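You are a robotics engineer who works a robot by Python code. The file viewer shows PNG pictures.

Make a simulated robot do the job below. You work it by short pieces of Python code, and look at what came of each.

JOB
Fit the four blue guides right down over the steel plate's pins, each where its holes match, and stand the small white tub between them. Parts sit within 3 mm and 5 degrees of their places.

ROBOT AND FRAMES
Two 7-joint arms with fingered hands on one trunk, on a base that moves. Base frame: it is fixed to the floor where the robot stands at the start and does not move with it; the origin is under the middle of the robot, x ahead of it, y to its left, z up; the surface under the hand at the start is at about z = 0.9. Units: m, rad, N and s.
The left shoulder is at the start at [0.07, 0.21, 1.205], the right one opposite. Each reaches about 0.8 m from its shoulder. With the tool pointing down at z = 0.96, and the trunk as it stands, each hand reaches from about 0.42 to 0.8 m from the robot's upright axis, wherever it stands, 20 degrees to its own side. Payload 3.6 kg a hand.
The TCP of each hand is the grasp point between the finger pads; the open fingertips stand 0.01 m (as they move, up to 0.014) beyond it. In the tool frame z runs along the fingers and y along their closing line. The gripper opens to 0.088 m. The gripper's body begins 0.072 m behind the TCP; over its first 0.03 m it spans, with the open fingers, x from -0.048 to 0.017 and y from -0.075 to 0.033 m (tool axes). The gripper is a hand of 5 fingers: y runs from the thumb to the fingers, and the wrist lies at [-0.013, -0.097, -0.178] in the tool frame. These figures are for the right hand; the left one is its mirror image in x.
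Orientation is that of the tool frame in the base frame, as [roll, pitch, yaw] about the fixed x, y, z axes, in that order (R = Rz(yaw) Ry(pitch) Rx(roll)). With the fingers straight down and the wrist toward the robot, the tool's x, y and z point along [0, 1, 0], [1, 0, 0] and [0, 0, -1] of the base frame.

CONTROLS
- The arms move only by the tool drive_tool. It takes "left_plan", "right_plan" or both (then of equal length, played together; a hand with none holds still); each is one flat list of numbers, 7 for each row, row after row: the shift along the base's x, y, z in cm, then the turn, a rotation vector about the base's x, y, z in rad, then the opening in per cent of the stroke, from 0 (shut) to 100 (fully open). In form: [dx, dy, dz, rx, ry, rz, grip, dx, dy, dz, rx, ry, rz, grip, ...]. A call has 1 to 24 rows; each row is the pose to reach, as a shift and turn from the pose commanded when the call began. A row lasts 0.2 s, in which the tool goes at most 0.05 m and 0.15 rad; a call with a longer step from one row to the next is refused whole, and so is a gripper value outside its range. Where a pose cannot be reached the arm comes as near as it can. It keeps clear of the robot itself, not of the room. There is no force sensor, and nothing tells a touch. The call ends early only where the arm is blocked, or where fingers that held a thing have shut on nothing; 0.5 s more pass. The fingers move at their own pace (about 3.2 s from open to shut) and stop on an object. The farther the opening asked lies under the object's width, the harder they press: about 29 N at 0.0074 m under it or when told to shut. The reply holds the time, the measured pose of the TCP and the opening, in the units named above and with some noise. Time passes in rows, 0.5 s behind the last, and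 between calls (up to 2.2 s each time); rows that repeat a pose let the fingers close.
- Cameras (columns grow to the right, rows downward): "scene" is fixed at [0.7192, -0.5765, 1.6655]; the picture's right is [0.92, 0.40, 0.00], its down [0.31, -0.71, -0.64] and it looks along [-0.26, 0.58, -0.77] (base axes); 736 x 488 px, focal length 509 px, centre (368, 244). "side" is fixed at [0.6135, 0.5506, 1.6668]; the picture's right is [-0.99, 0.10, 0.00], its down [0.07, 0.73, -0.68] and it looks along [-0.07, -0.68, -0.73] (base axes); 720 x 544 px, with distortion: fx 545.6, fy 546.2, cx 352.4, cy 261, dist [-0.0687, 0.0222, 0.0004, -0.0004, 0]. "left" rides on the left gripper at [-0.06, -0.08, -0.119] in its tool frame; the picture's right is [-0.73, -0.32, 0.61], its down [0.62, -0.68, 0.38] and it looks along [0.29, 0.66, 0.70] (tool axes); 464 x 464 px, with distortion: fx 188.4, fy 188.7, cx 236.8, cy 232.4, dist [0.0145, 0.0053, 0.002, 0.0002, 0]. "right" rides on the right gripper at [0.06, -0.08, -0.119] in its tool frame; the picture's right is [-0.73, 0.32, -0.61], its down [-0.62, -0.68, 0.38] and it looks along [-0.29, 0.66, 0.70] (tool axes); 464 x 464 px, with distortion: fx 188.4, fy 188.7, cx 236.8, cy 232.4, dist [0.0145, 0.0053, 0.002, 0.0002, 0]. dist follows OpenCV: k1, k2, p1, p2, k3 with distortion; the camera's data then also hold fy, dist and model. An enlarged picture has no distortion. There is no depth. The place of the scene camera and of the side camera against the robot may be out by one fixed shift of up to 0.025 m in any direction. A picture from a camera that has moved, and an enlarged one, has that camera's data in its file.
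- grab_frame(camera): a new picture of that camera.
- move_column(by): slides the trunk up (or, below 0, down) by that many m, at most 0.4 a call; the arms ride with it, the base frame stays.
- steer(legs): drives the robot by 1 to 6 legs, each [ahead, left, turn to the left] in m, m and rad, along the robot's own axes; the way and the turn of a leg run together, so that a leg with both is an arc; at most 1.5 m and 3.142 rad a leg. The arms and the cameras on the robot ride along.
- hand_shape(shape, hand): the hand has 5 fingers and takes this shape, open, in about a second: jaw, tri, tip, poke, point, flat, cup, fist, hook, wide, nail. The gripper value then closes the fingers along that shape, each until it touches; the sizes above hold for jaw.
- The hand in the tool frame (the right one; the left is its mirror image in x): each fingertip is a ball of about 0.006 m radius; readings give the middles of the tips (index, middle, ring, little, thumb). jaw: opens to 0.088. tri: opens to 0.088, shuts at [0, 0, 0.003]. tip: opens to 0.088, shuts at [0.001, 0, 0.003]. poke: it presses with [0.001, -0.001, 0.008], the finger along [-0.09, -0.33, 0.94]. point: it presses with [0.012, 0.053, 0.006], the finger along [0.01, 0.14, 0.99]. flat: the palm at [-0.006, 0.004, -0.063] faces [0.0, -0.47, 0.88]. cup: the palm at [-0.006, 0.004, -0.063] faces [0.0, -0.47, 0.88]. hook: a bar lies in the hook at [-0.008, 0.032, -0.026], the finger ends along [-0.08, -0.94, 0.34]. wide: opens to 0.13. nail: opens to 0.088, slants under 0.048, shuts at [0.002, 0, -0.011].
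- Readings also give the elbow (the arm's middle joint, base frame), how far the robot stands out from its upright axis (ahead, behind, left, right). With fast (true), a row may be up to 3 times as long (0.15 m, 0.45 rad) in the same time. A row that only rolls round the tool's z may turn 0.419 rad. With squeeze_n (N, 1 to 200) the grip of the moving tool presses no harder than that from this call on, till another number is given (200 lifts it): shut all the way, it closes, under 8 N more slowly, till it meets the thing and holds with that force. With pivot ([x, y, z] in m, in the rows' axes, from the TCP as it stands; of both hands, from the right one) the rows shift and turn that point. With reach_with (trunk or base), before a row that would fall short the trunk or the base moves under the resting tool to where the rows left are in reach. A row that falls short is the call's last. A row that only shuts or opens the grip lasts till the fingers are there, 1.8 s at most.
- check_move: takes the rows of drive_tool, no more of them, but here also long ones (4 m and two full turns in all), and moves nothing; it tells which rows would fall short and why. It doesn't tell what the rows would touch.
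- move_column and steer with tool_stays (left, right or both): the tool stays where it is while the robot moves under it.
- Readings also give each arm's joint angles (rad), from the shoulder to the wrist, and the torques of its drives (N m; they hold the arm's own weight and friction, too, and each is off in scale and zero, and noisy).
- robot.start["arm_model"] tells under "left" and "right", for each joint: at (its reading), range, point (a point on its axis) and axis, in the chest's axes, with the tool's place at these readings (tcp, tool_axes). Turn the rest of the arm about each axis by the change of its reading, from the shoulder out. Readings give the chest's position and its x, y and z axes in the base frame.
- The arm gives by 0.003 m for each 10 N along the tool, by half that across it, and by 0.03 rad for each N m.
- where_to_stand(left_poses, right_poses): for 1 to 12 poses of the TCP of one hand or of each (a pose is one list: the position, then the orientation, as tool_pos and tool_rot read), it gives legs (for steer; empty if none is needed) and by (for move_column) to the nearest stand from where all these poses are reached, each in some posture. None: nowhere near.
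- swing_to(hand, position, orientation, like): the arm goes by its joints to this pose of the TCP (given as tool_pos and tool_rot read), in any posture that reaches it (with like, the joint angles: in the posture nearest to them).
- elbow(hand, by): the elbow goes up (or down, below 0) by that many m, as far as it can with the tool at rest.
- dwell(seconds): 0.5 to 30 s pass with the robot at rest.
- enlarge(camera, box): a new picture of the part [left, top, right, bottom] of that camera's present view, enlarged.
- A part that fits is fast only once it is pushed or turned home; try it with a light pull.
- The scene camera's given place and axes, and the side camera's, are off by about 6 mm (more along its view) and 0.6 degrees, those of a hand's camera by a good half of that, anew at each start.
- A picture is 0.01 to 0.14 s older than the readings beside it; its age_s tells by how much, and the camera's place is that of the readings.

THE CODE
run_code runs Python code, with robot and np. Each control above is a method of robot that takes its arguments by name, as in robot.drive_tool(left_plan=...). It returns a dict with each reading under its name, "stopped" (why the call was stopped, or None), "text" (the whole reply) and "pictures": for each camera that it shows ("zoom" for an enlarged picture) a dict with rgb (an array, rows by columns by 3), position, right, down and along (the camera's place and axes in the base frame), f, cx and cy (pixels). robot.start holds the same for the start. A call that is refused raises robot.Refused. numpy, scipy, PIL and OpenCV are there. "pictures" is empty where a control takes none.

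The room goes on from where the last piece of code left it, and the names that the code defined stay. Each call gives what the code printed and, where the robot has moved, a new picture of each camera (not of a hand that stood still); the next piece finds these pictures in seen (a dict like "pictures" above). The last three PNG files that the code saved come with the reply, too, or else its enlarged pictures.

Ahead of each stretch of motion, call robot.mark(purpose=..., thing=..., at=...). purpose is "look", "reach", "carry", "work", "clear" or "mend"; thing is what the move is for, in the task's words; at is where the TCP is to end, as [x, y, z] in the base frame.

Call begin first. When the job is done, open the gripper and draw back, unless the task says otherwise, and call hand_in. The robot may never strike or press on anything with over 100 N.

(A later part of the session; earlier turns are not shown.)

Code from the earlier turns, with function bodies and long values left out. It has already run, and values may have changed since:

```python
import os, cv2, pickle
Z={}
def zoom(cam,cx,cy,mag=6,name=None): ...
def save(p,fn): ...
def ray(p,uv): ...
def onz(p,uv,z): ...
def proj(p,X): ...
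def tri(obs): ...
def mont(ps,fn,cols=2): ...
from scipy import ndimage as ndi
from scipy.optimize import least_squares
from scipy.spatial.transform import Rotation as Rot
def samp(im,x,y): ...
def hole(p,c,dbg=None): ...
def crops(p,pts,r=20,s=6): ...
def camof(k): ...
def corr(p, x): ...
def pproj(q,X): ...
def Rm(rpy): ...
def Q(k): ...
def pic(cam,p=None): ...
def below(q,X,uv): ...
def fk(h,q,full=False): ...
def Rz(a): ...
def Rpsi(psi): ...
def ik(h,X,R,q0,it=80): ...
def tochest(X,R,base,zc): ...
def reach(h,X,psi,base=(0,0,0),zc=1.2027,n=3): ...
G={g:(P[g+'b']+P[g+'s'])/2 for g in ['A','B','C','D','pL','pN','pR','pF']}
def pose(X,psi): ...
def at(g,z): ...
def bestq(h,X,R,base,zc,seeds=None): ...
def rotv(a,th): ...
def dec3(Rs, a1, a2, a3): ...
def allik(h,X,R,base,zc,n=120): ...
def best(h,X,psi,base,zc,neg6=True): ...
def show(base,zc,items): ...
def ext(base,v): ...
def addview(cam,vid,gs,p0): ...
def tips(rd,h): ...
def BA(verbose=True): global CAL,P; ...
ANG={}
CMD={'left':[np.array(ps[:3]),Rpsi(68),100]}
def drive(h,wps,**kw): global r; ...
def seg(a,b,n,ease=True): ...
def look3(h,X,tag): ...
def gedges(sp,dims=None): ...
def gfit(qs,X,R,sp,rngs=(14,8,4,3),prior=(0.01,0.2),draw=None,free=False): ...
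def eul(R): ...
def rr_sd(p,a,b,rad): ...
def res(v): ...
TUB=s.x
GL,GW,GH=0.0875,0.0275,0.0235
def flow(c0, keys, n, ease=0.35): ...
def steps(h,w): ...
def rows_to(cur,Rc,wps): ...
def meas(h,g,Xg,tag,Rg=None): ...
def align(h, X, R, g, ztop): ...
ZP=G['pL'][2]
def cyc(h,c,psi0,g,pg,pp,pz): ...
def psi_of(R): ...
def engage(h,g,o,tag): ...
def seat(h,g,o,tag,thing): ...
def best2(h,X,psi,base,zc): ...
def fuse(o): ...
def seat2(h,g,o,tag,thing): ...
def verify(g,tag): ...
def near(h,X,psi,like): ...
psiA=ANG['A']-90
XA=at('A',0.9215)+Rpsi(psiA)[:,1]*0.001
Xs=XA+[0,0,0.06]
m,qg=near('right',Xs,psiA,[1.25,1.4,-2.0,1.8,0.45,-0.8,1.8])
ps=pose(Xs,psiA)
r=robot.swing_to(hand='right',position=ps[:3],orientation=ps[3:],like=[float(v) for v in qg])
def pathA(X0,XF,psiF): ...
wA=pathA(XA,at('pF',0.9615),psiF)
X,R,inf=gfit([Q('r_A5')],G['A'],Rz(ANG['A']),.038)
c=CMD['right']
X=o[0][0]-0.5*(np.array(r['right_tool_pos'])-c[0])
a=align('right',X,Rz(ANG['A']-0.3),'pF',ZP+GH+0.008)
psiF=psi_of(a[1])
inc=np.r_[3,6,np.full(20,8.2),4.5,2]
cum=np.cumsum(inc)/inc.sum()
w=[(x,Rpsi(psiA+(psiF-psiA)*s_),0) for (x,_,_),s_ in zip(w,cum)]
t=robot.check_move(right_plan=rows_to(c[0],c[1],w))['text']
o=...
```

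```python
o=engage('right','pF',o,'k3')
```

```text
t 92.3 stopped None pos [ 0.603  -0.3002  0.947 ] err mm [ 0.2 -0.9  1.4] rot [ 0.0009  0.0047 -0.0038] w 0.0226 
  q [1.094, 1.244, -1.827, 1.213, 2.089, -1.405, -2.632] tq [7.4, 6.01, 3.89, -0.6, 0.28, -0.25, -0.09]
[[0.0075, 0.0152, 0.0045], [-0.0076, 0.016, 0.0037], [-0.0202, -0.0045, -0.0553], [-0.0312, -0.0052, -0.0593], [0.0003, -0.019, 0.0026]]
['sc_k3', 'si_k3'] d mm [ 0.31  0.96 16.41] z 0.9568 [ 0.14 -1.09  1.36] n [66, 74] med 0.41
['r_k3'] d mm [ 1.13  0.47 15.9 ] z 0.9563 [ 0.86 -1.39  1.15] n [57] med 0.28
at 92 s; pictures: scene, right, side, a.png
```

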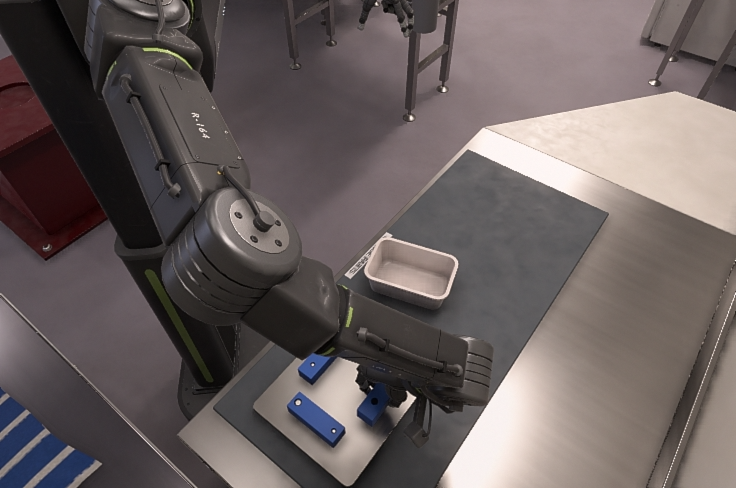

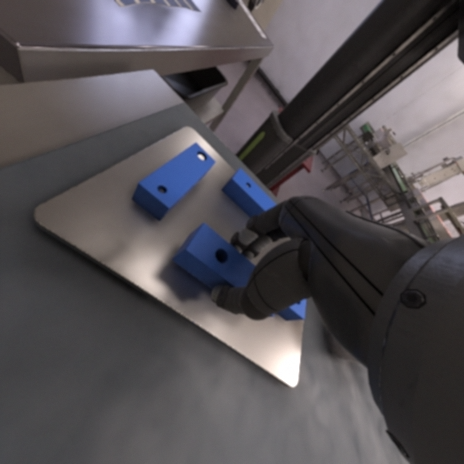

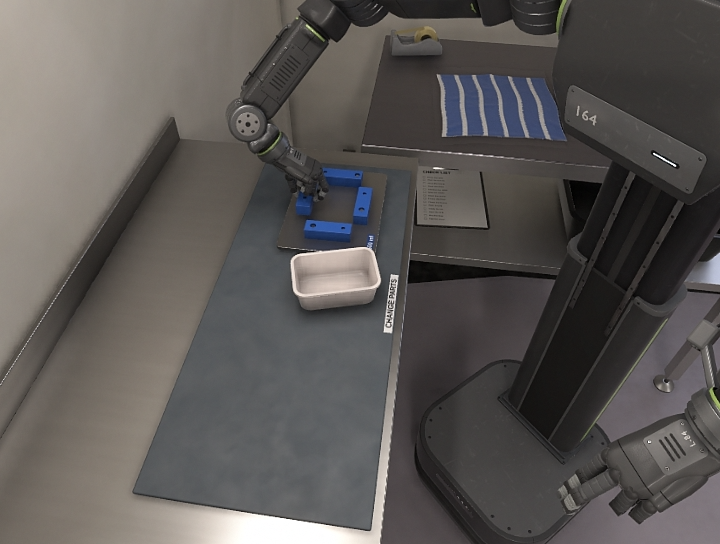

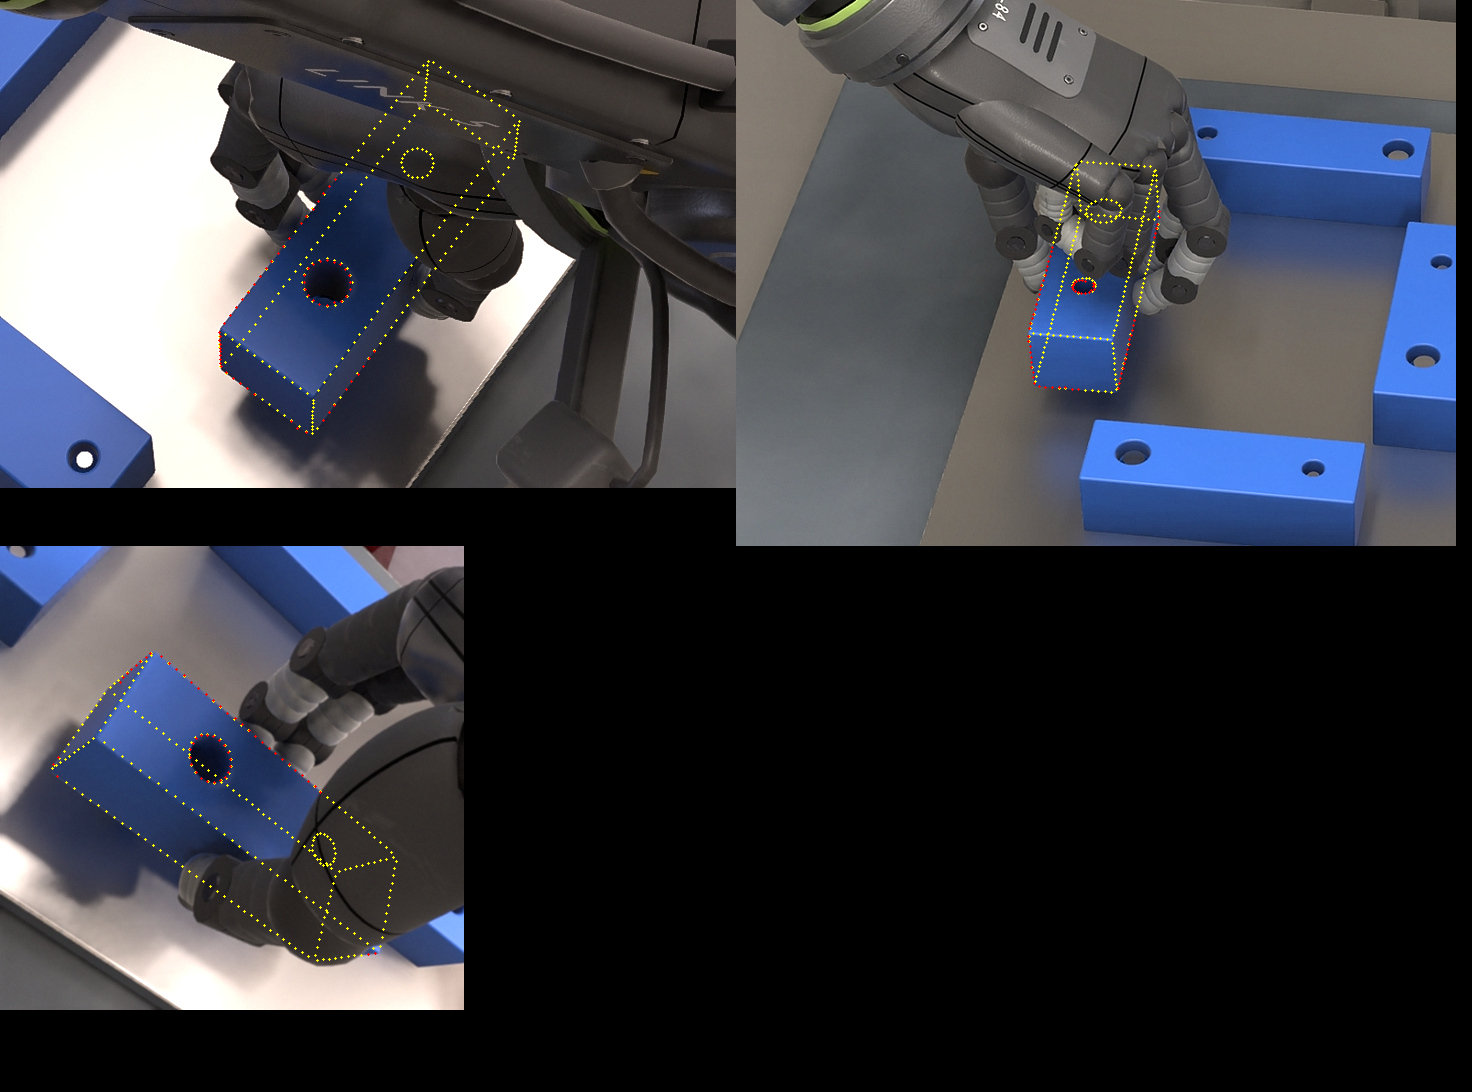

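```python
o=[(G['pF']+(X-G['pF'])*[.5,.5,1],Rot.from_matrix([R,Rz(ANG['pF'])]).mean().as_matrix()) for X,R in o]
o=seat2('right','pF',o,'k4','blue guide (38 mm holes)')
```

```text
t 93.5 stopped None pos [ 0.6033 -0.2996  0.9312] err mm [0.7 0.1 1.2] rot [-0.0006 -0.0023 -0.0028] w 0.0221 
  q [1.052, 1.213, -1.82, 1.162, 2.115, -1.379, -2.667] tq [6.38, 4.53, 3.41, -0.04, 0.5, 0.08, -0.17]
[[0.0075, 0.0152, 0.0045], [-0.0069, 0.0167, 0.0025], [-0.0202, -0.0045, -0.0553], [-0.0312, -0.0052, -0.0593], [0.0003, -0.019, 0.0026]]
['sc_k4', 'si_k4'] d mm [0.02 0.68 3.08] z 0.9435 [0.36 0.05 1.4 ] n [52, 55] med 0.29
['r_k4'] d mm [-3.55  2.84 -3.04] z 0.9373 [-2.53  4.3  -2.42] n [60] med 0.44
at 93 s; pictures: scene, right, side, a.png
```

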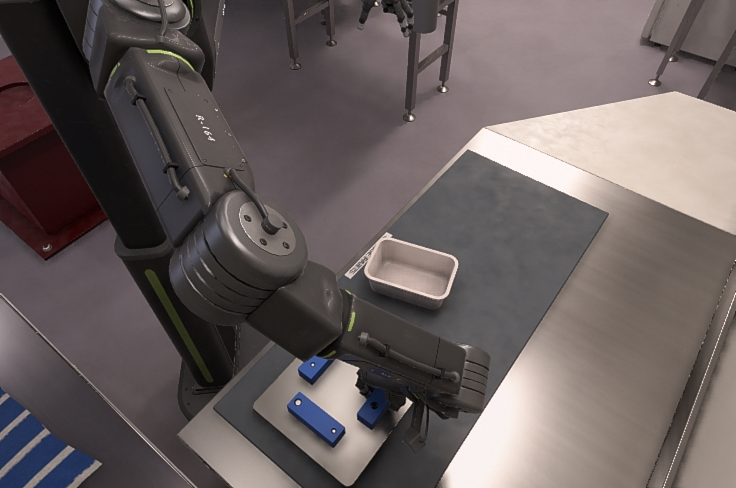

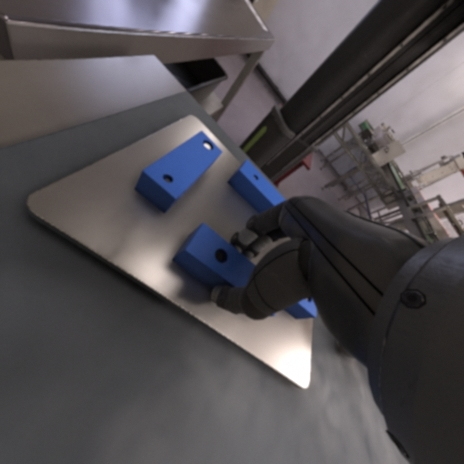

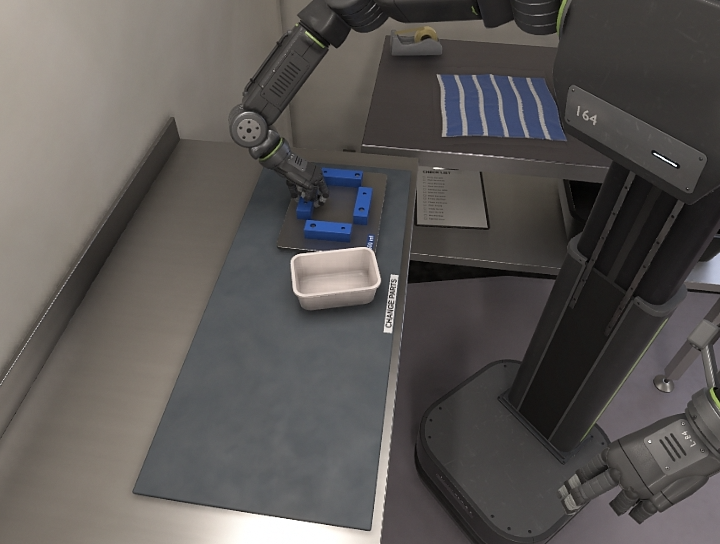

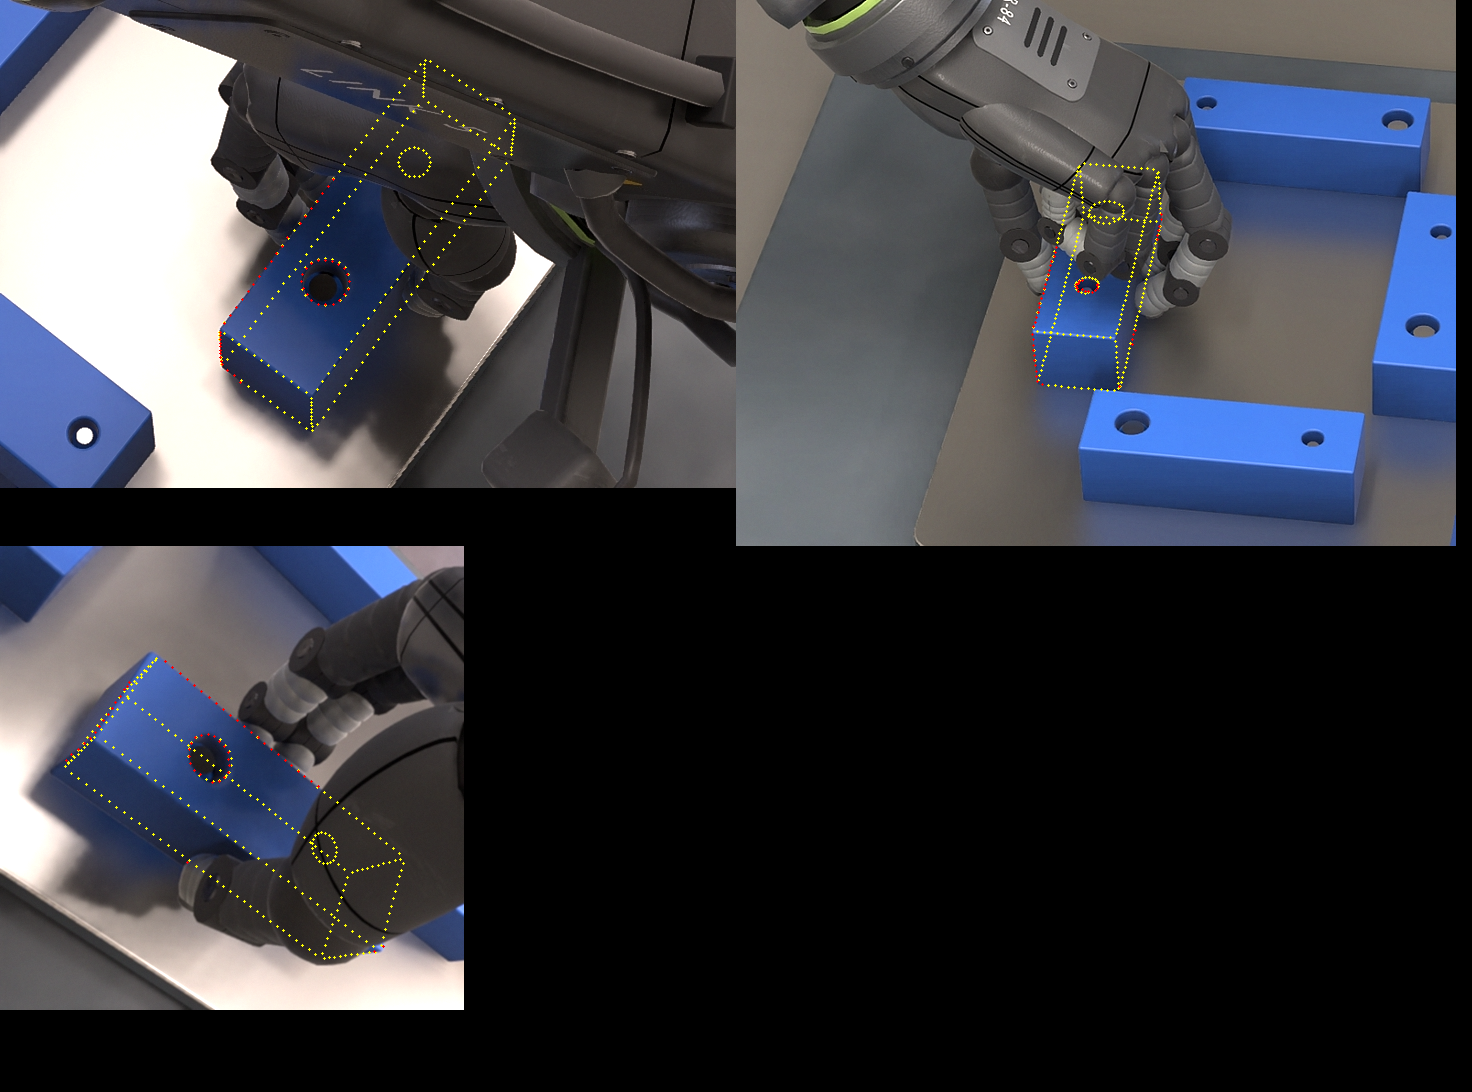

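```python
def rrect(a,b,rad,z,n=10):
    pts=[];nr=[]
    for t in np.linspace(-1,1,22):
        for s in (-1,1): pts.append([t*(a-rad),s*b,z]);nr.append([0,s,0])
    for t in np.linspace(-1,1,14):
        for s in (-1,1): pts.append([s*a,t*(b-rad),z]);nr.append([s,0,0])
    for sx in (-1,1):
        for sy in (-1,1):
            for th in np.linspace(0,np.pi/2,7)[1:-1]:
                pts.append([sx*(a-rad+rad*np.cos(th)),sy*(b-rad+rad*np.sin(th)),z]);nr.append([sx*np.cos(th),sy*np.sin(th),0])
    return np.array(pts),np.array(nr,float)
TD=np.array([0.0731,0.0479,0.0186,0.005])
def tmodel(d):
    o_,no=rrect(d[0],d[1],d[2],0);i_,ni=rrect(d[0]-d[3],d[1]-d[3],d[2]-d[3],0)
    return np.r_[o_,i_],np.r_[no,-ni]
def tfit(qs,X,R,rngs=(7,4,3,2),free=False,draw=None):
    X=np.array(X,float);d=TD.copy()
    F=[ndi.gaussian_filter(np.asarray(q['rgb']).astype(float)[...,0],0.8) for q in qs]
    for rg in rngs:
        M,N=tmodel(d);meas_=[]
        for q,f_ in zip(qs,F):
            Wp=M@R.T+X;uv=pproj(q,Wp);tt=pproj(q,Wp+0.001*np.cross([0,0,1],N)@R.T)-uv;tt/=np.linalg.norm(tt,axis=1)[:,None];nn=np.c_[-tt[:,1],tt[:,0]]
            nn*=np.sign(((pproj(q,Wp+0.001*N@R.T)-uv)*nn).sum(1))[:,None]
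            ss=np.arange(-rg-3,rg+3.01,0.25);idx=[];pts=[]
            for i in range(len(M)):
                if not(5<uv[i,0]<f_.shape[1]-5 and 5<uv[i,1]<f_.shape[0]-5): continue
                f=samp(f_,uv[i,0]-.5+ss*nn[i,0],uv[i,1]-.5+ss*nn[i,1]);g=np.r_[0,0,-(f[4:]-f[:-4]),0,0];J=np.arange(12,len(ss)-12)
                pk=[j for j in J if g[j]>=g[j-1] and g[j]>g[j+1] and g[j]>3 and f[j-8]>105]
                if not pk: continue
                gm=max(g[pk]);j=[j for j in pk if g[j]>0.35*gm][0]
                idx.append(i);pts.append(uv[i]+ss[j]*nn[i])
            meas_.append((np.array(idx,int),np.array(pts).reshape(-1,2),nn[idx]))
        def res(v):
            Rr=Rot.from_rotvec(v[3:6]).as_matrix()@R;Mm=tmodel(d+v[6:])[0] if free else M
            return np.concatenate([((pproj(q,Mm[idx]@Rr.T+X+v[:3])-pts)*nn).sum(1) for q,(idx,pts,nn) in zip(qs,meas_) if len(idx)]+[v[:3]/0.01,v[3:6]/0.2])
        s=least_squares(res,np.zeros(10 if free else 6),loss='cauchy',f_scale=max(0.7,rg/5),x_scale=0.001)
        X=X+s.x[:3];R=Rot.from_rotvec(s.x[3:6]).as_matrix()@R
        if free: d=d+s.x[6:]
    if draw is not None:
        for q,(idx,pts,nn) in zip(qs,meas_):
            im=np.array(q['rgb']).astype(np.uint8).copy()
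            for u in pproj(q,tmodel(d)[0]@R.T+X): cv2.circle(im,(int(u[0]),int(u[1])),1,(0,200,0),-1)
            for u in pts: cv2.circle(im,(int(u[0]),int(u[1])),1,(255,0,0),-1)
            draw.append(im)
    return X,R,d,'n %s med %.2f'%([len(m[0]) for m in meas_],np.median(abs(s.fun[:-6])))
zoom('scene',411,272,5,'sc_T2');zoom('side',336,279,5,'si_T2')
dr=[];qs=[Q('sc_T2'),Q('si_T2')]
XT,RT,TD,inf=tfit(qs,TUB[:3],Rz(TUB[3]),free=True,draw=dr);print(XT,eul(RT),TD,inf)
for q,im in zip(qs,dr):
    for (a_,b_,z_,col) in [(0.064,0.039,-0.055,(255,255,0)),(0.069,0.044,-0.006,(0,255,255))]:
        for u in pproj(q,rrect(a_,b_,0.013,z_)[0]@RT.T+XT): cv2.circle(im,(int(u[0]),int(u[1])),1,col,-1)
mont(dr,'a.png')
print('pocket',np.linalg.norm(G['pL']-G['pR'])-0.0272,np.linalg.norm(G['pN']-G['pF'])-0.0272,G['pC'])
```

```text
[ 0.566  -0.0752  0.9633] [ 0.06 -0.01  2.55] [0.0741 0.0491 0.0204 0.0054] n [181, 182] med 0.23
pocket 0.13672991983196262 0.08676015318318067 [ 0.5491 -0.286   0.9404]
at 93 s; pictures: a.png
```

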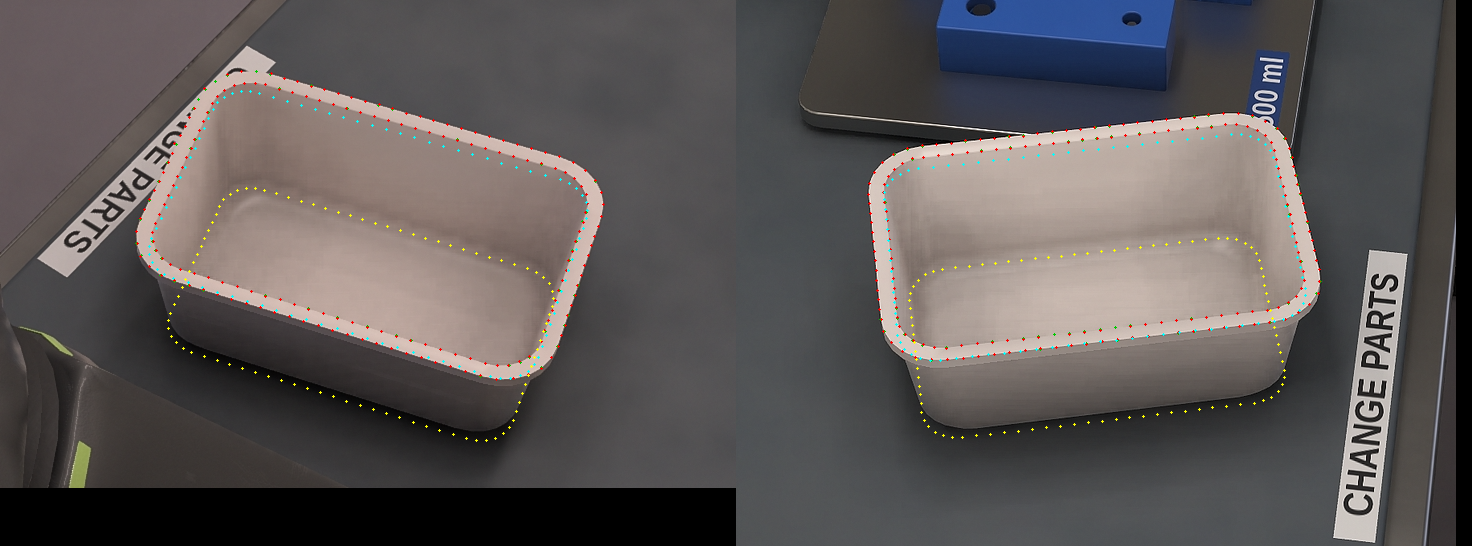

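```python
c=CMD['right'];psiT=eul(RT)[2]+90
XG=np.array([XT[0],XT[1],0.9555])+Rpsi(psiT)[:,0]*0.003
robot.mark(purpose='clear',thing='blue guide (38 mm holes)',at=[float(v) for v in at('pF',0.98)])
drive('right',[(c[0],c[1],48)])
w=flow((c[0],psiF,48),[(2,c[0]+[0,0,0.032],psiF,50),(4,c[0]+[-0.003,0.022,0.06],psiF-13,62),(9,[0.578,-0.14,1.005],psiF-53,92),(13,XG+[0,0,0.04],psiT,100)],14)
steps('right',w)
t=robot.check_move(right_plan=rows_to(c[0],c[1],w+[(XG,Rpsi(psiT),100),(XG+[0,0,0.05],Rpsi(psiT),100),(np.array([0.56,-0.18,1.01]),Rpsi(130),100),(at('pC',1.005),Rpsi(166),100),(at('pC',0.962),Rpsi(166),100)]))['text'];print(t)
if t.startswith('every'):
    robot.mark(purpose='reach',thing='small white tub',at=[float(v) for v in XG])
    if drive('right',w):
        r=robot.hand_shape(shape='wide',hand='right');print(r['right_gripper_width'],r['right_fingertips'])
        drive('right',seg(CMD['right'],(XG,Rpsi(psiT),90),4));print(r['right_fingertips'])
        zoom('scene',411,268,4.5,'sc_T3');zoom('side',336,272,4.5,'si_T3');mont([Z['sc_T3'],Z['si_T3']],'a.png')
```

```text
t 95.4 stopped None pos [ 0.6022 -0.2997  0.9302] err mm [-0.4 -0.   0.2] rot [-0.0001 -0.0004 -0.0027] w 0.0412 
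  q [1.049, 1.211, -1.822, 1.161, 2.115, -1.375, -2.67] tq [7.58, 6.85, 3.43, -0.8, 0.18, -0.45, -0.03]
steps mm [15, 14, 15, 18, 17, 24, 29, 30, 27, 21, 17, 16, 14, 12]
steps rad [0.02, 0.0, 0.05, 0.13, 0.12, 0.13, 0.14, 0.14, 0.13, 0.11, 0.1, 0.09, 0.08, 0.07]
z [0.945, 0.96, 0.975, 0.988, 0.993, 0.998, 1.001, 1.003, 1.005, 1.005, 1.004, 1.002, 0.999, 0.996]
every row is in reach
right fingertips at the last pose, as now bent (base frame): [[0.521, -0.287, 0.958], [0.524, -0.273, 0.958], [0.56, -0.267, 1.009], [0.563, -0.258, 1.016], [0.576, -0.293, 0.959]]
t 98.9 stopped None pos [ 0.5634 -0.0742  0.9955] err mm [0.4 1.2 0. ] rot [ 0.0026 -0.0009  0.0021] w 0.0846 
  q [1.299, 1.309, -1.957, 1.958, 1.698, -0.429, -0.71] tq [7.71, 3.66, 4.4, 1.71, 0.21, 0.36, -0.05]
0.1295 [[0.0052, 0.0684, -0.0129], [-0.0089, 0.0698, -0.0106], [-0.0247, 0.0658, -0.0101], [-0.0387, 0.056, -0.022], [-0.0011, -0.0692, -0.0122]]
t 101.3 stopped None pos [ 0.564  -0.0748  0.9548] err mm [ 1.   0.6 -0.7] rot [-0.0007  0.002   0.0041] w 0.1208 
  q [1.19, 1.237, -1.953, 1.855, 1.768, -0.346, -0.82] tq [7.12, 3.64, 4.52, 1.35, 0.2, 0.36, -0.07]
[[0.0055, 0.0646, -0.0081], [-0.0085, 0.0665, -0.0078], [-0.0227, 0.0653, -0.0091], [-0.0368, 0.0606, -0.0272], [0.0007, -0.0643, -0.0069]]
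at 101 s; pictures: scene, right, side, a.png
```

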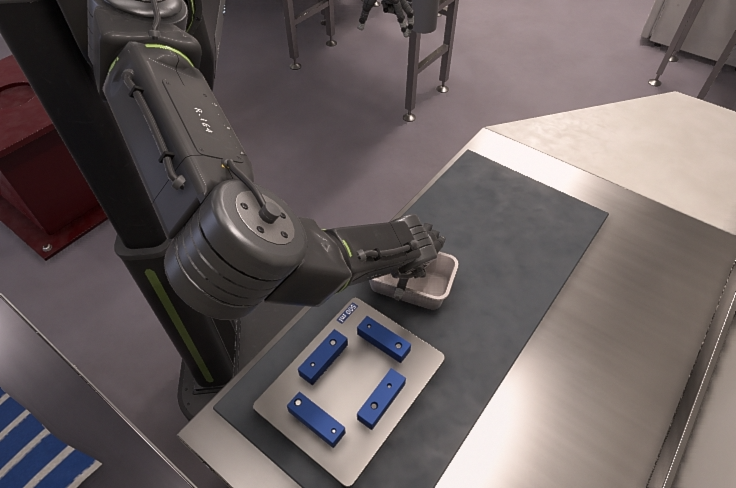

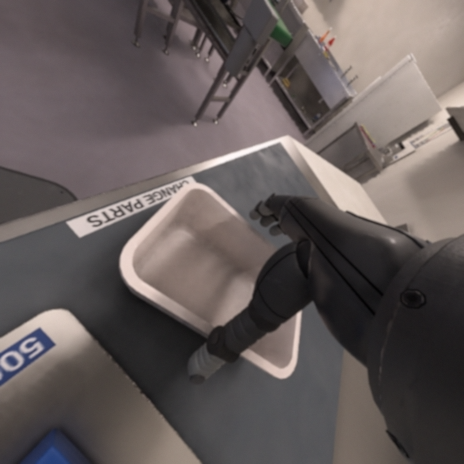

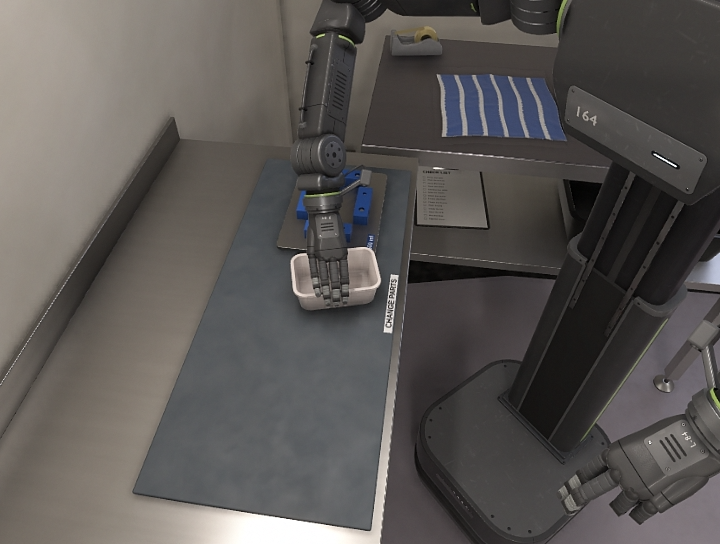

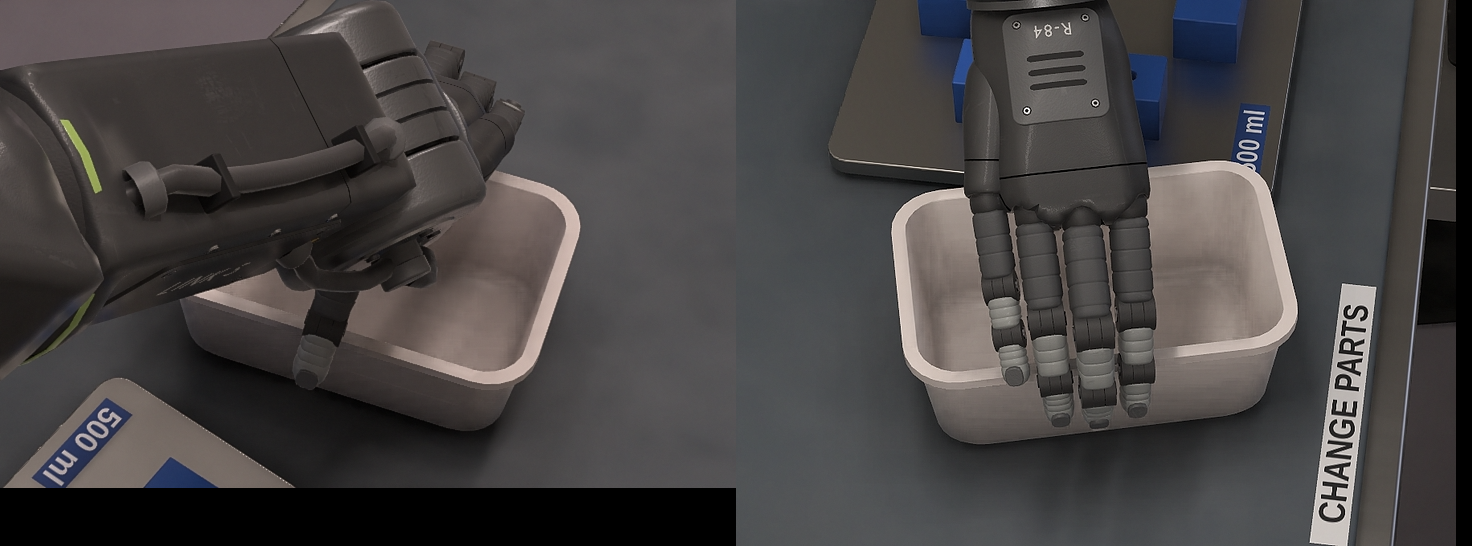

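```python
verify('pF','vF')
c=CMD['right'];drive('right',[(c[0],c[1],0)],squeeze_n=6);print(r['right_fingertips'])
def tmeas(Xg,Rg,tag,rngs=(10,7,4,3,2)):
    for cam,pre in (('scene','sc'),('side','si')):
        uv=proj(pic(cam),Xg-[0,0,0.02])[0];zoom(cam,*uv,3.8 if cam=='scene' else 5,pre+'_'+tag)
    dr=[];X,R,_,inf=tfit([Q('sc_'+tag),Q('si_'+tag)],Xg,Rg,rngs=rngs,draw=dr);print(X,((X-Xg)*1000).round(1),eul(R),inf)
    zoom('right',215,285,2,'r_'+tag);X2,R2,_,inf=tfit([Q('r_'+tag)],X,R,draw=dr);print('hand',X2,eul(R2),inf)
    mont(dr,'a.png');return X,R
X,R=tmeas(XT,RT,'t1')
```

```text
pF d mm [0.14 0.58 0.02] [-1.36 -0.3   1.41] n [112, 39] med 0.30
t 103.9 stopped None pos [ 0.5633 -0.0733  0.9552] err mm [ 0.3  2.1 -0.3] rot [-0.0006 -0.      0.0041] w 0.0885 
  q [1.192, 1.239, -1.953, 1.855, 1.766, -0.347, -0.819] tq [6.4, 3.76, 3.94, 1.32, 0.11, 0.25, -0.09]
[[0.0045, 0.0495, 0.0018], [-0.0084, 0.042, 0.003], [-0.0231, 0.0426, 0.0001], [-0.0361, 0.0396, -0.0114], [0.0009, -0.0531, -0.0014]]
[ 0.5661 -0.0777  0.964 ] [ 0.1 -2.4  0.7] [ 0.97 -0.01  1.06] n [68, 134] med 0.26
hand [ 0.5662 -0.0778  0.9612] [-0.46 -0.41  0.89] n [124] med 0.23
at 104 s; pictures: scene, right, side, a.png
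```

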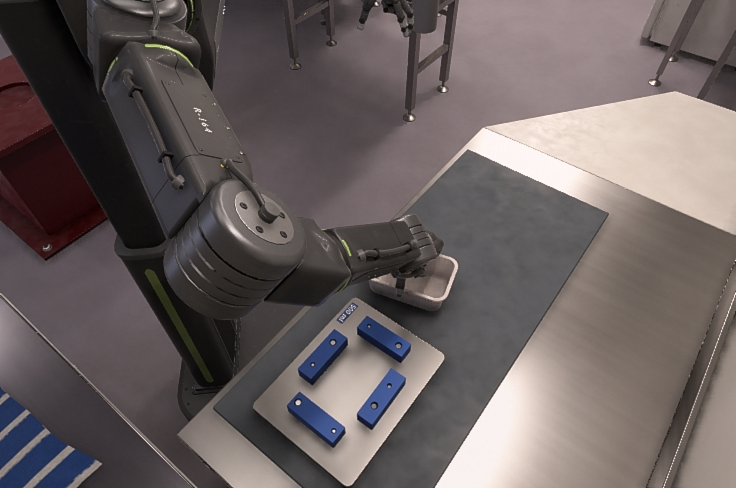

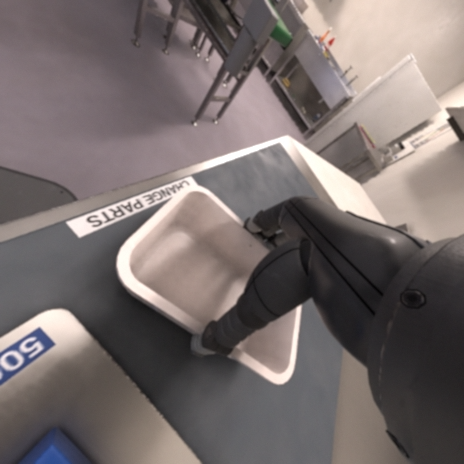

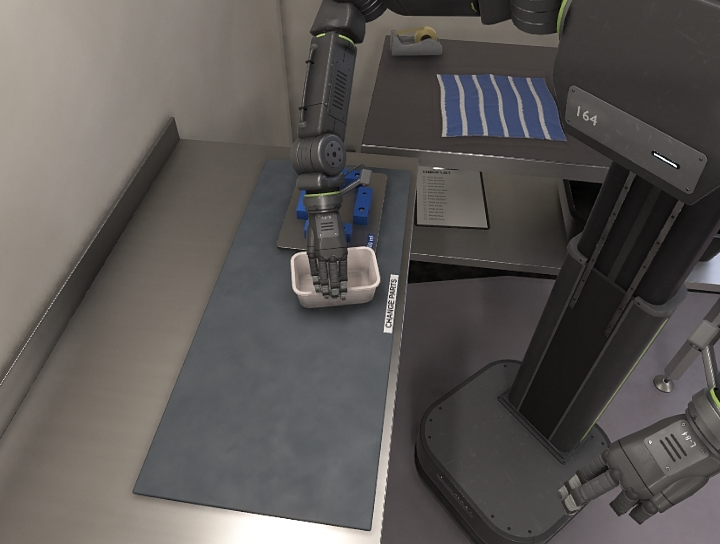

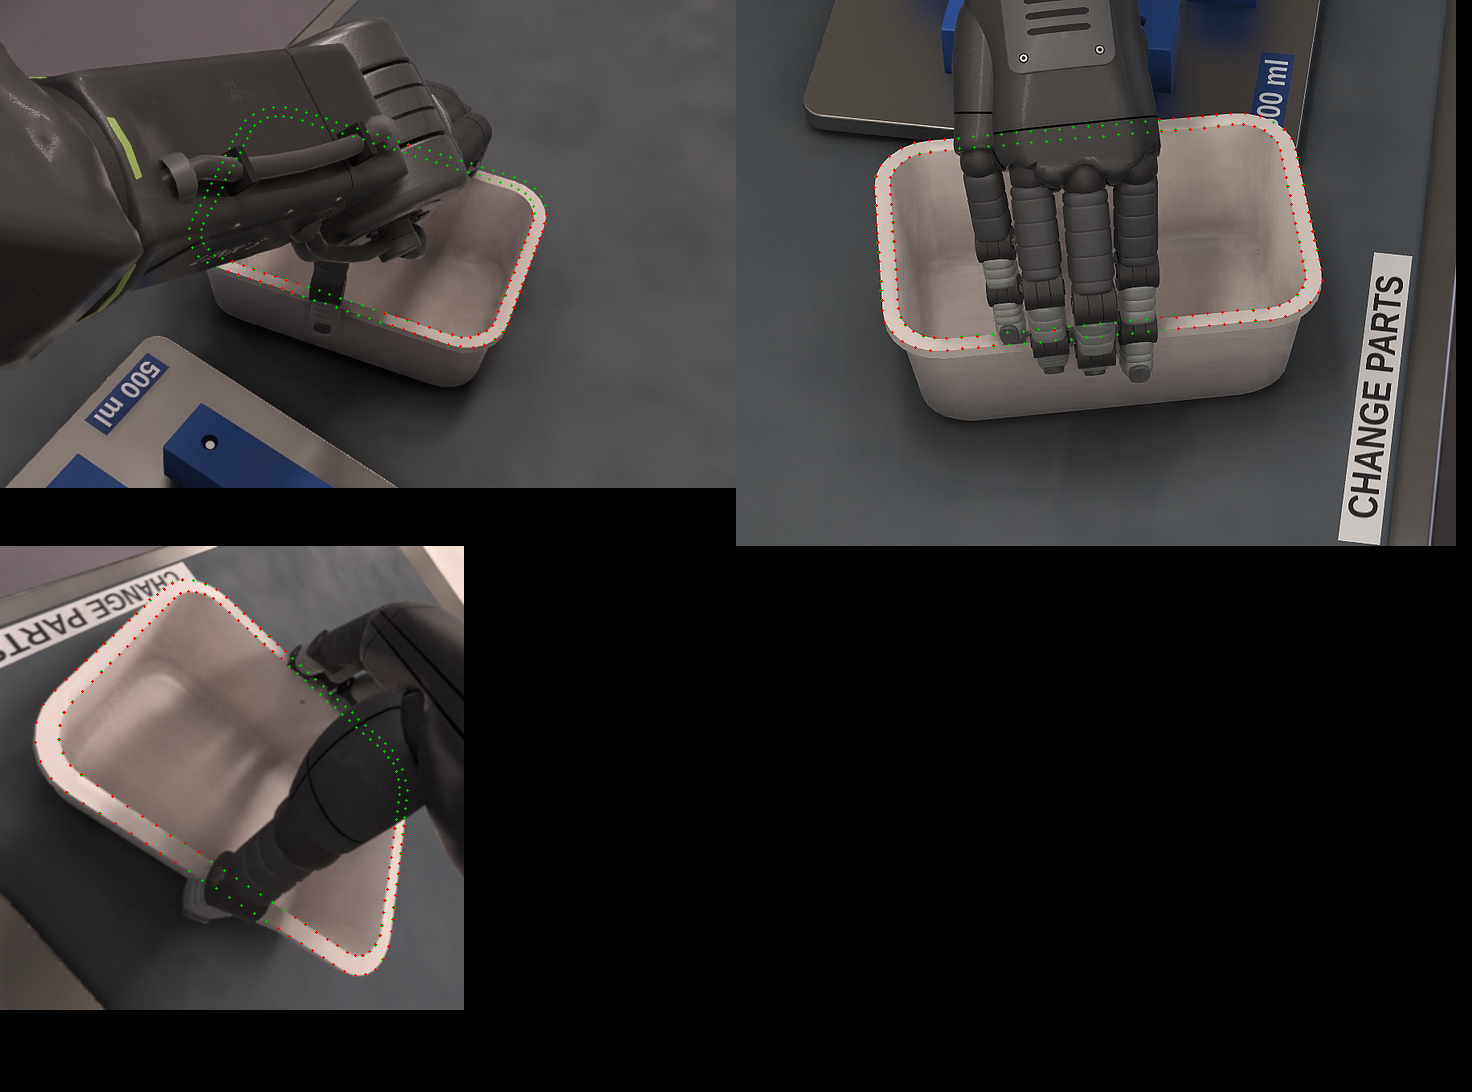

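```python
def tscore(qs,F,X,R):
    M,N=TM;s=0
    for q,f_ in zip(qs,F):
        Wp=M@R.T+X;uv=pproj(q,Wp);tt=pproj(q,Wp+0.001*np.cross([0,0,1],N)@R.T)-uv;tt/=np.linalg.norm(tt,axis=1)[:,None];nn=np.c_[-tt[:,1],tt[:,0]]
        nn*=np.sign(((pproj(q,Wp+0.001*N@R.T)-uv)*nn).sum(1))[:,None]
        a=uv-.5-1.8*nn;b=uv-.5+1.8*nn
        s+=np.clip(samp(f_,a[:,0],a[:,1])-samp(f_,b[:,0],b[:,1]),-30,30).sum()
    return s
TM=tmodel(TD)
def tfit2(qs,X,R,draw=None,span=0.006):
    F=[ndi.gaussian_filter(np.asarray(q['rgb']).astype(float)[...,0],1.2) for q in qs]
    g=np.arange(-span,span+1e-6,0.0015)
    cand=sorted([(-tscore(qs,F,X+[a,b,c_],R),a,b,c_) for a in g for b in g for c_ in g])[:6]
    outs=[]
    for _,a,b,c_ in cand:
        X1,R1,_,inf=tfit(qs,X+[a,b,c_],R,rngs=(6,4,3,2));outs.append((tscore(qs,F,X1,R1),X1,R1))
    sc,X1,R1=max(outs,key=lambda o:o[0])
    X1,R1,_,inf=tfit(qs,X1,R1,rngs=(2,),draw=draw)
    print(X1,eul(R1),inf,[int(o[0]) for o in outs]);return X1,R1
dr=[];X,R=tfit2([Q('sc_t1'),Q('si_t1')],XT,Rz(1.0),dr);mont(dr,'a.png')
```

```text
[ 0.5661 -0.0777  0.964 ] [ 0.98 -0.    1.06] n [68, 134] med 0.26 [6115, 6113, 6113, 6112, 6113, 6114]
at 104 s; pictures: a.png
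```

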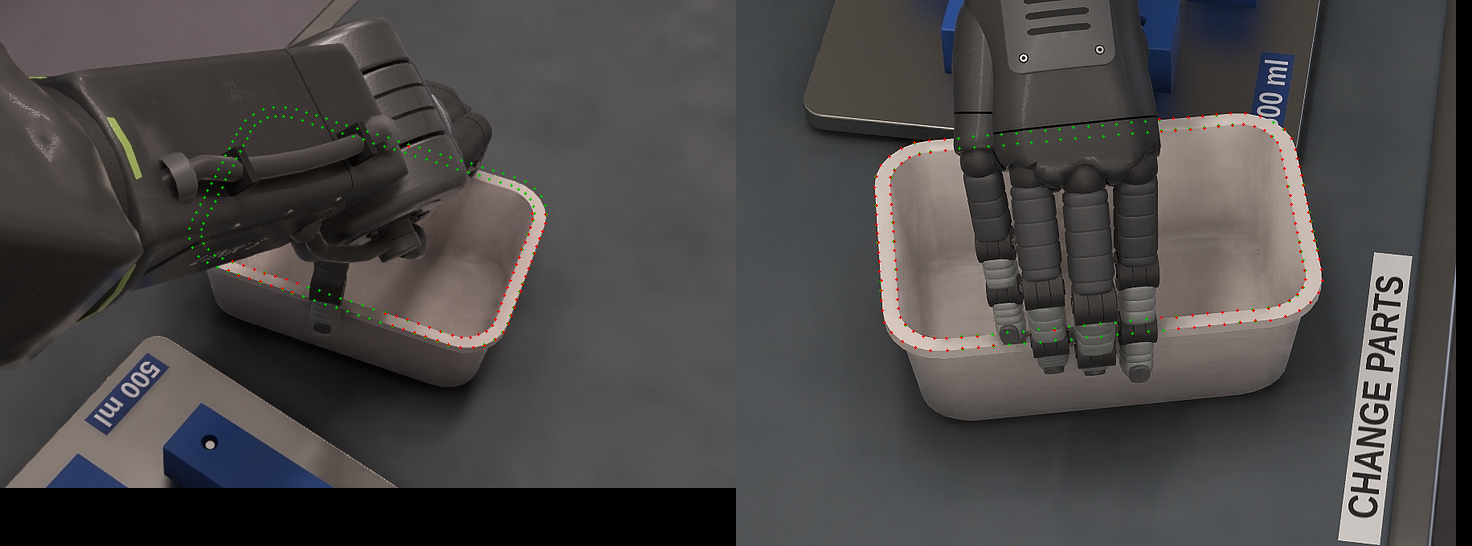

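```python
TD0=TD.copy();dr=[]
TD=TD0-[0,0.0015,0,0]
X,R,d,inf=tfit([Q('sc_t1'),Q('si_t1')],[0.5661,-0.0785,0.9633],Rz(1.0),rngs=(6,4,3,2,2),free=True,draw=dr);print(X,eul(R),d,TD0,inf)
X2,R2,d2,inf=tfit([Q('r_t1')],X,R,free=True,draw=dr);print(X2,eul(R2),d2,inf)
TD=TD0.copy()
zoom('scene',425,275,6,'a');zoom('side',336,282,6,'b');zoom('right',250,235,5,'c');zoom('right',205,340,5,'d')
mont([Z['a'],Z['b'],Z['c'],Z['d']],'b.png');mont(dr,'a.png')
```

```text
[ 0.5661 -0.0782  0.9632] [ 0.06 -0.01  1.08] [0.074  0.0484 0.0202 0.0054] [0.0741 0.0491 0.0204 0.0054] n [83, 134] med 0.25
[ 0.5657 -0.0789  0.9626] [-0.11 -0.22  0.92] [0.0734 0.0483 0.0201 0.0055] n [124] med 0.21
at 104 s; pictures: b.png, a.png
```

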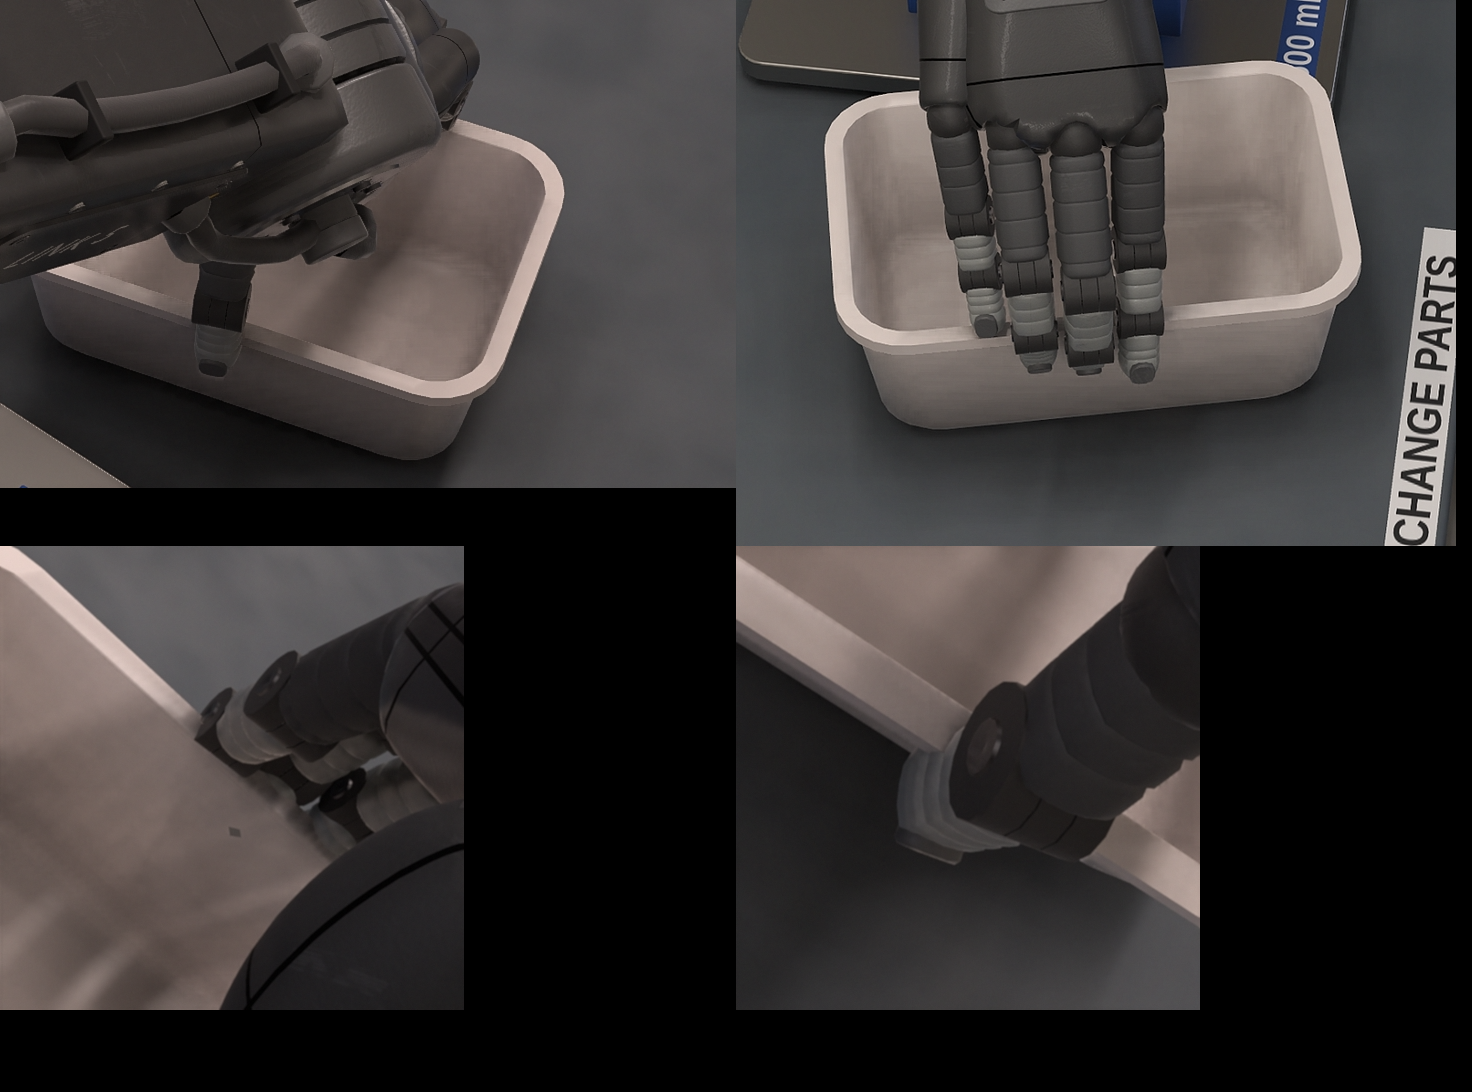

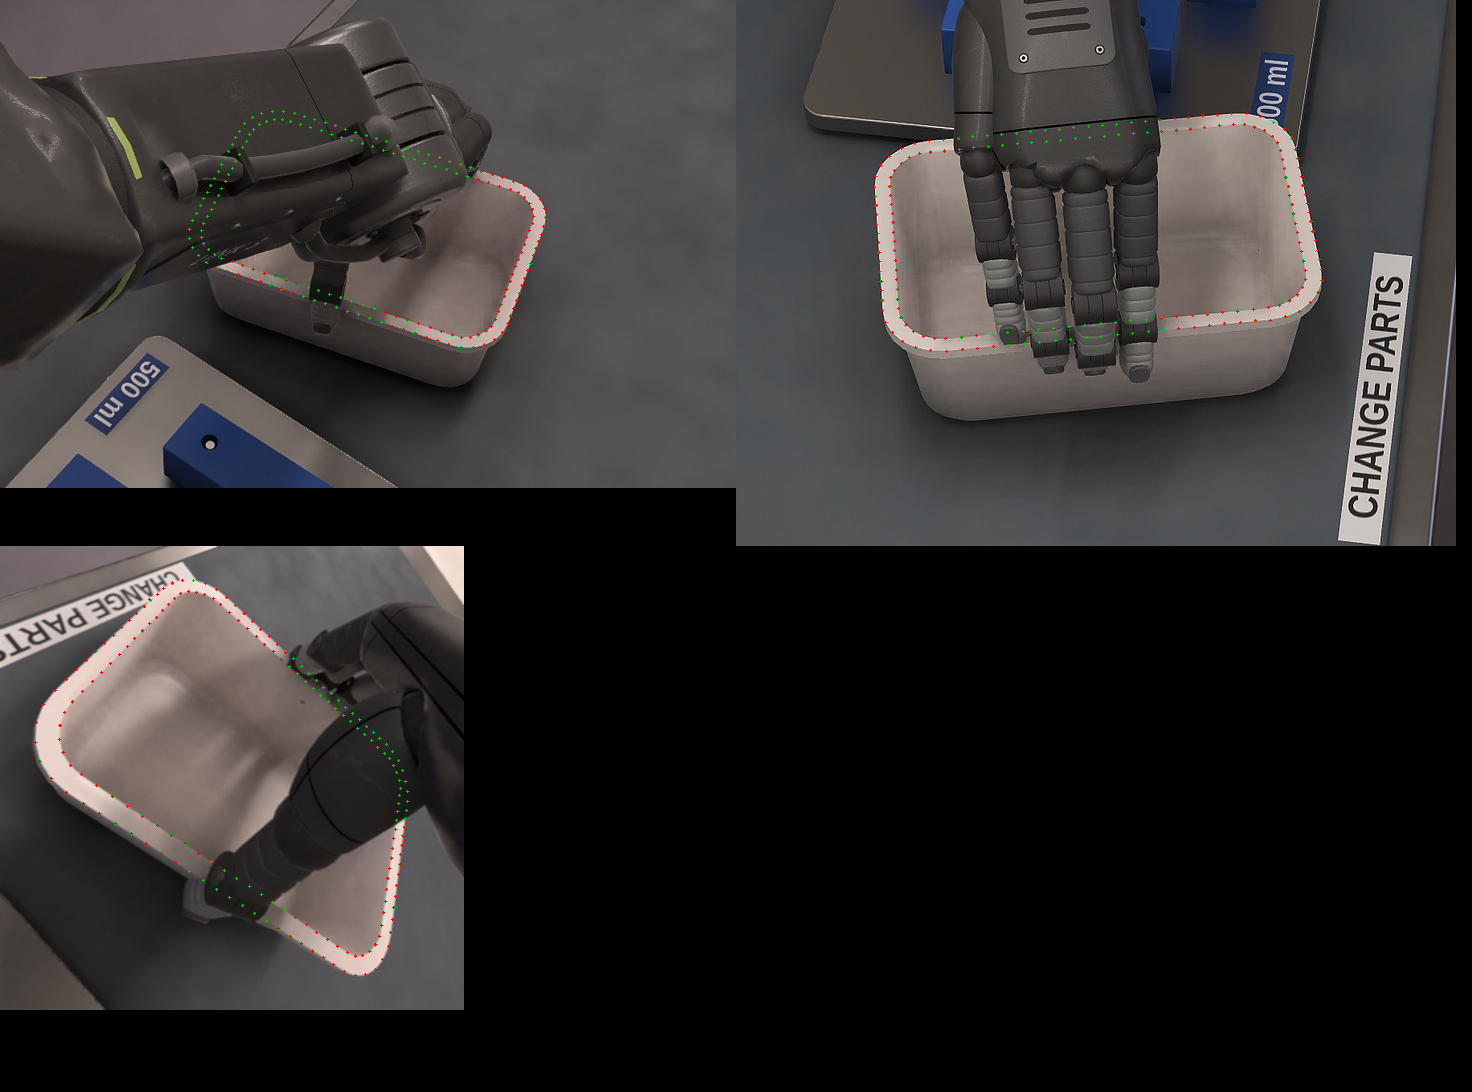

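```python
TD=d.copy();TM=tmodel(TD)
c=CMD['right'];ANG['pC']=76.0
robot.mark(purpose='carry',thing='small white tub',at=[float(v) for v in at('pC',0.9665)])
drive('right',seg(c,(c[0]+[0,-0.006,0.052],c[1],0),4));print(r['right_fingertips'])
def tmeas(Xg,Rg,tag):
    for cam,pre in (('scene','sc'),('side','si')):
        uv=proj(pic(cam),Xg-[0,0,0.02])[0];zoom(cam,*uv,3.6 if cam=='scene' else 5,pre+'_'+tag)
    dr=[];X,R=tfit2([Q('sc_'+tag),Q('si_'+tag)],Xg,Rg,dr)
    zoom('right',215,285,2,'r_'+tag);X2,R2,_,inf=tfit([Q('r_'+tag)],X,R,draw=dr);print('hand',X2,eul(R2),inf)
    mont(dr,'a.png');return X,R
X,R=tmeas(X+[0,-0.006,0.052],R,'t2')
```

```text
t 105.3 stopped None pos [ 0.5625 -0.0812  1.0092] err mm [-0.5  0.2  1.7] rot [0.0025 0.0011 0.0011] w 0.0875 
  q [1.283, 1.358, -1.902, 1.988, 1.714, -0.478, -0.728] tq [7.51, 3.94, 5.07, 1.87, 0.23, 0.26, -0.05]
[[0.0051, 0.0488, 0.0029], [-0.0084, 0.042, 0.003], [-0.0231, 0.0426, 0.0001], [-0.0356, 0.0403, -0.0122], [-0.0001, -0.0542, -0.0012]]
[ 0.5665 -0.0856  1.0158] [-0.62 -1.85  2.07] n [87, 135] med 0.25 [6113, 6112, 6111, 6112, 6112, 6112]
hand [ 0.5667 -0.086   1.0152] [-0.65 -1.9   2.02] n [126] med 0.25
at 105 s; pictures: scene, right, side, a.png
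```

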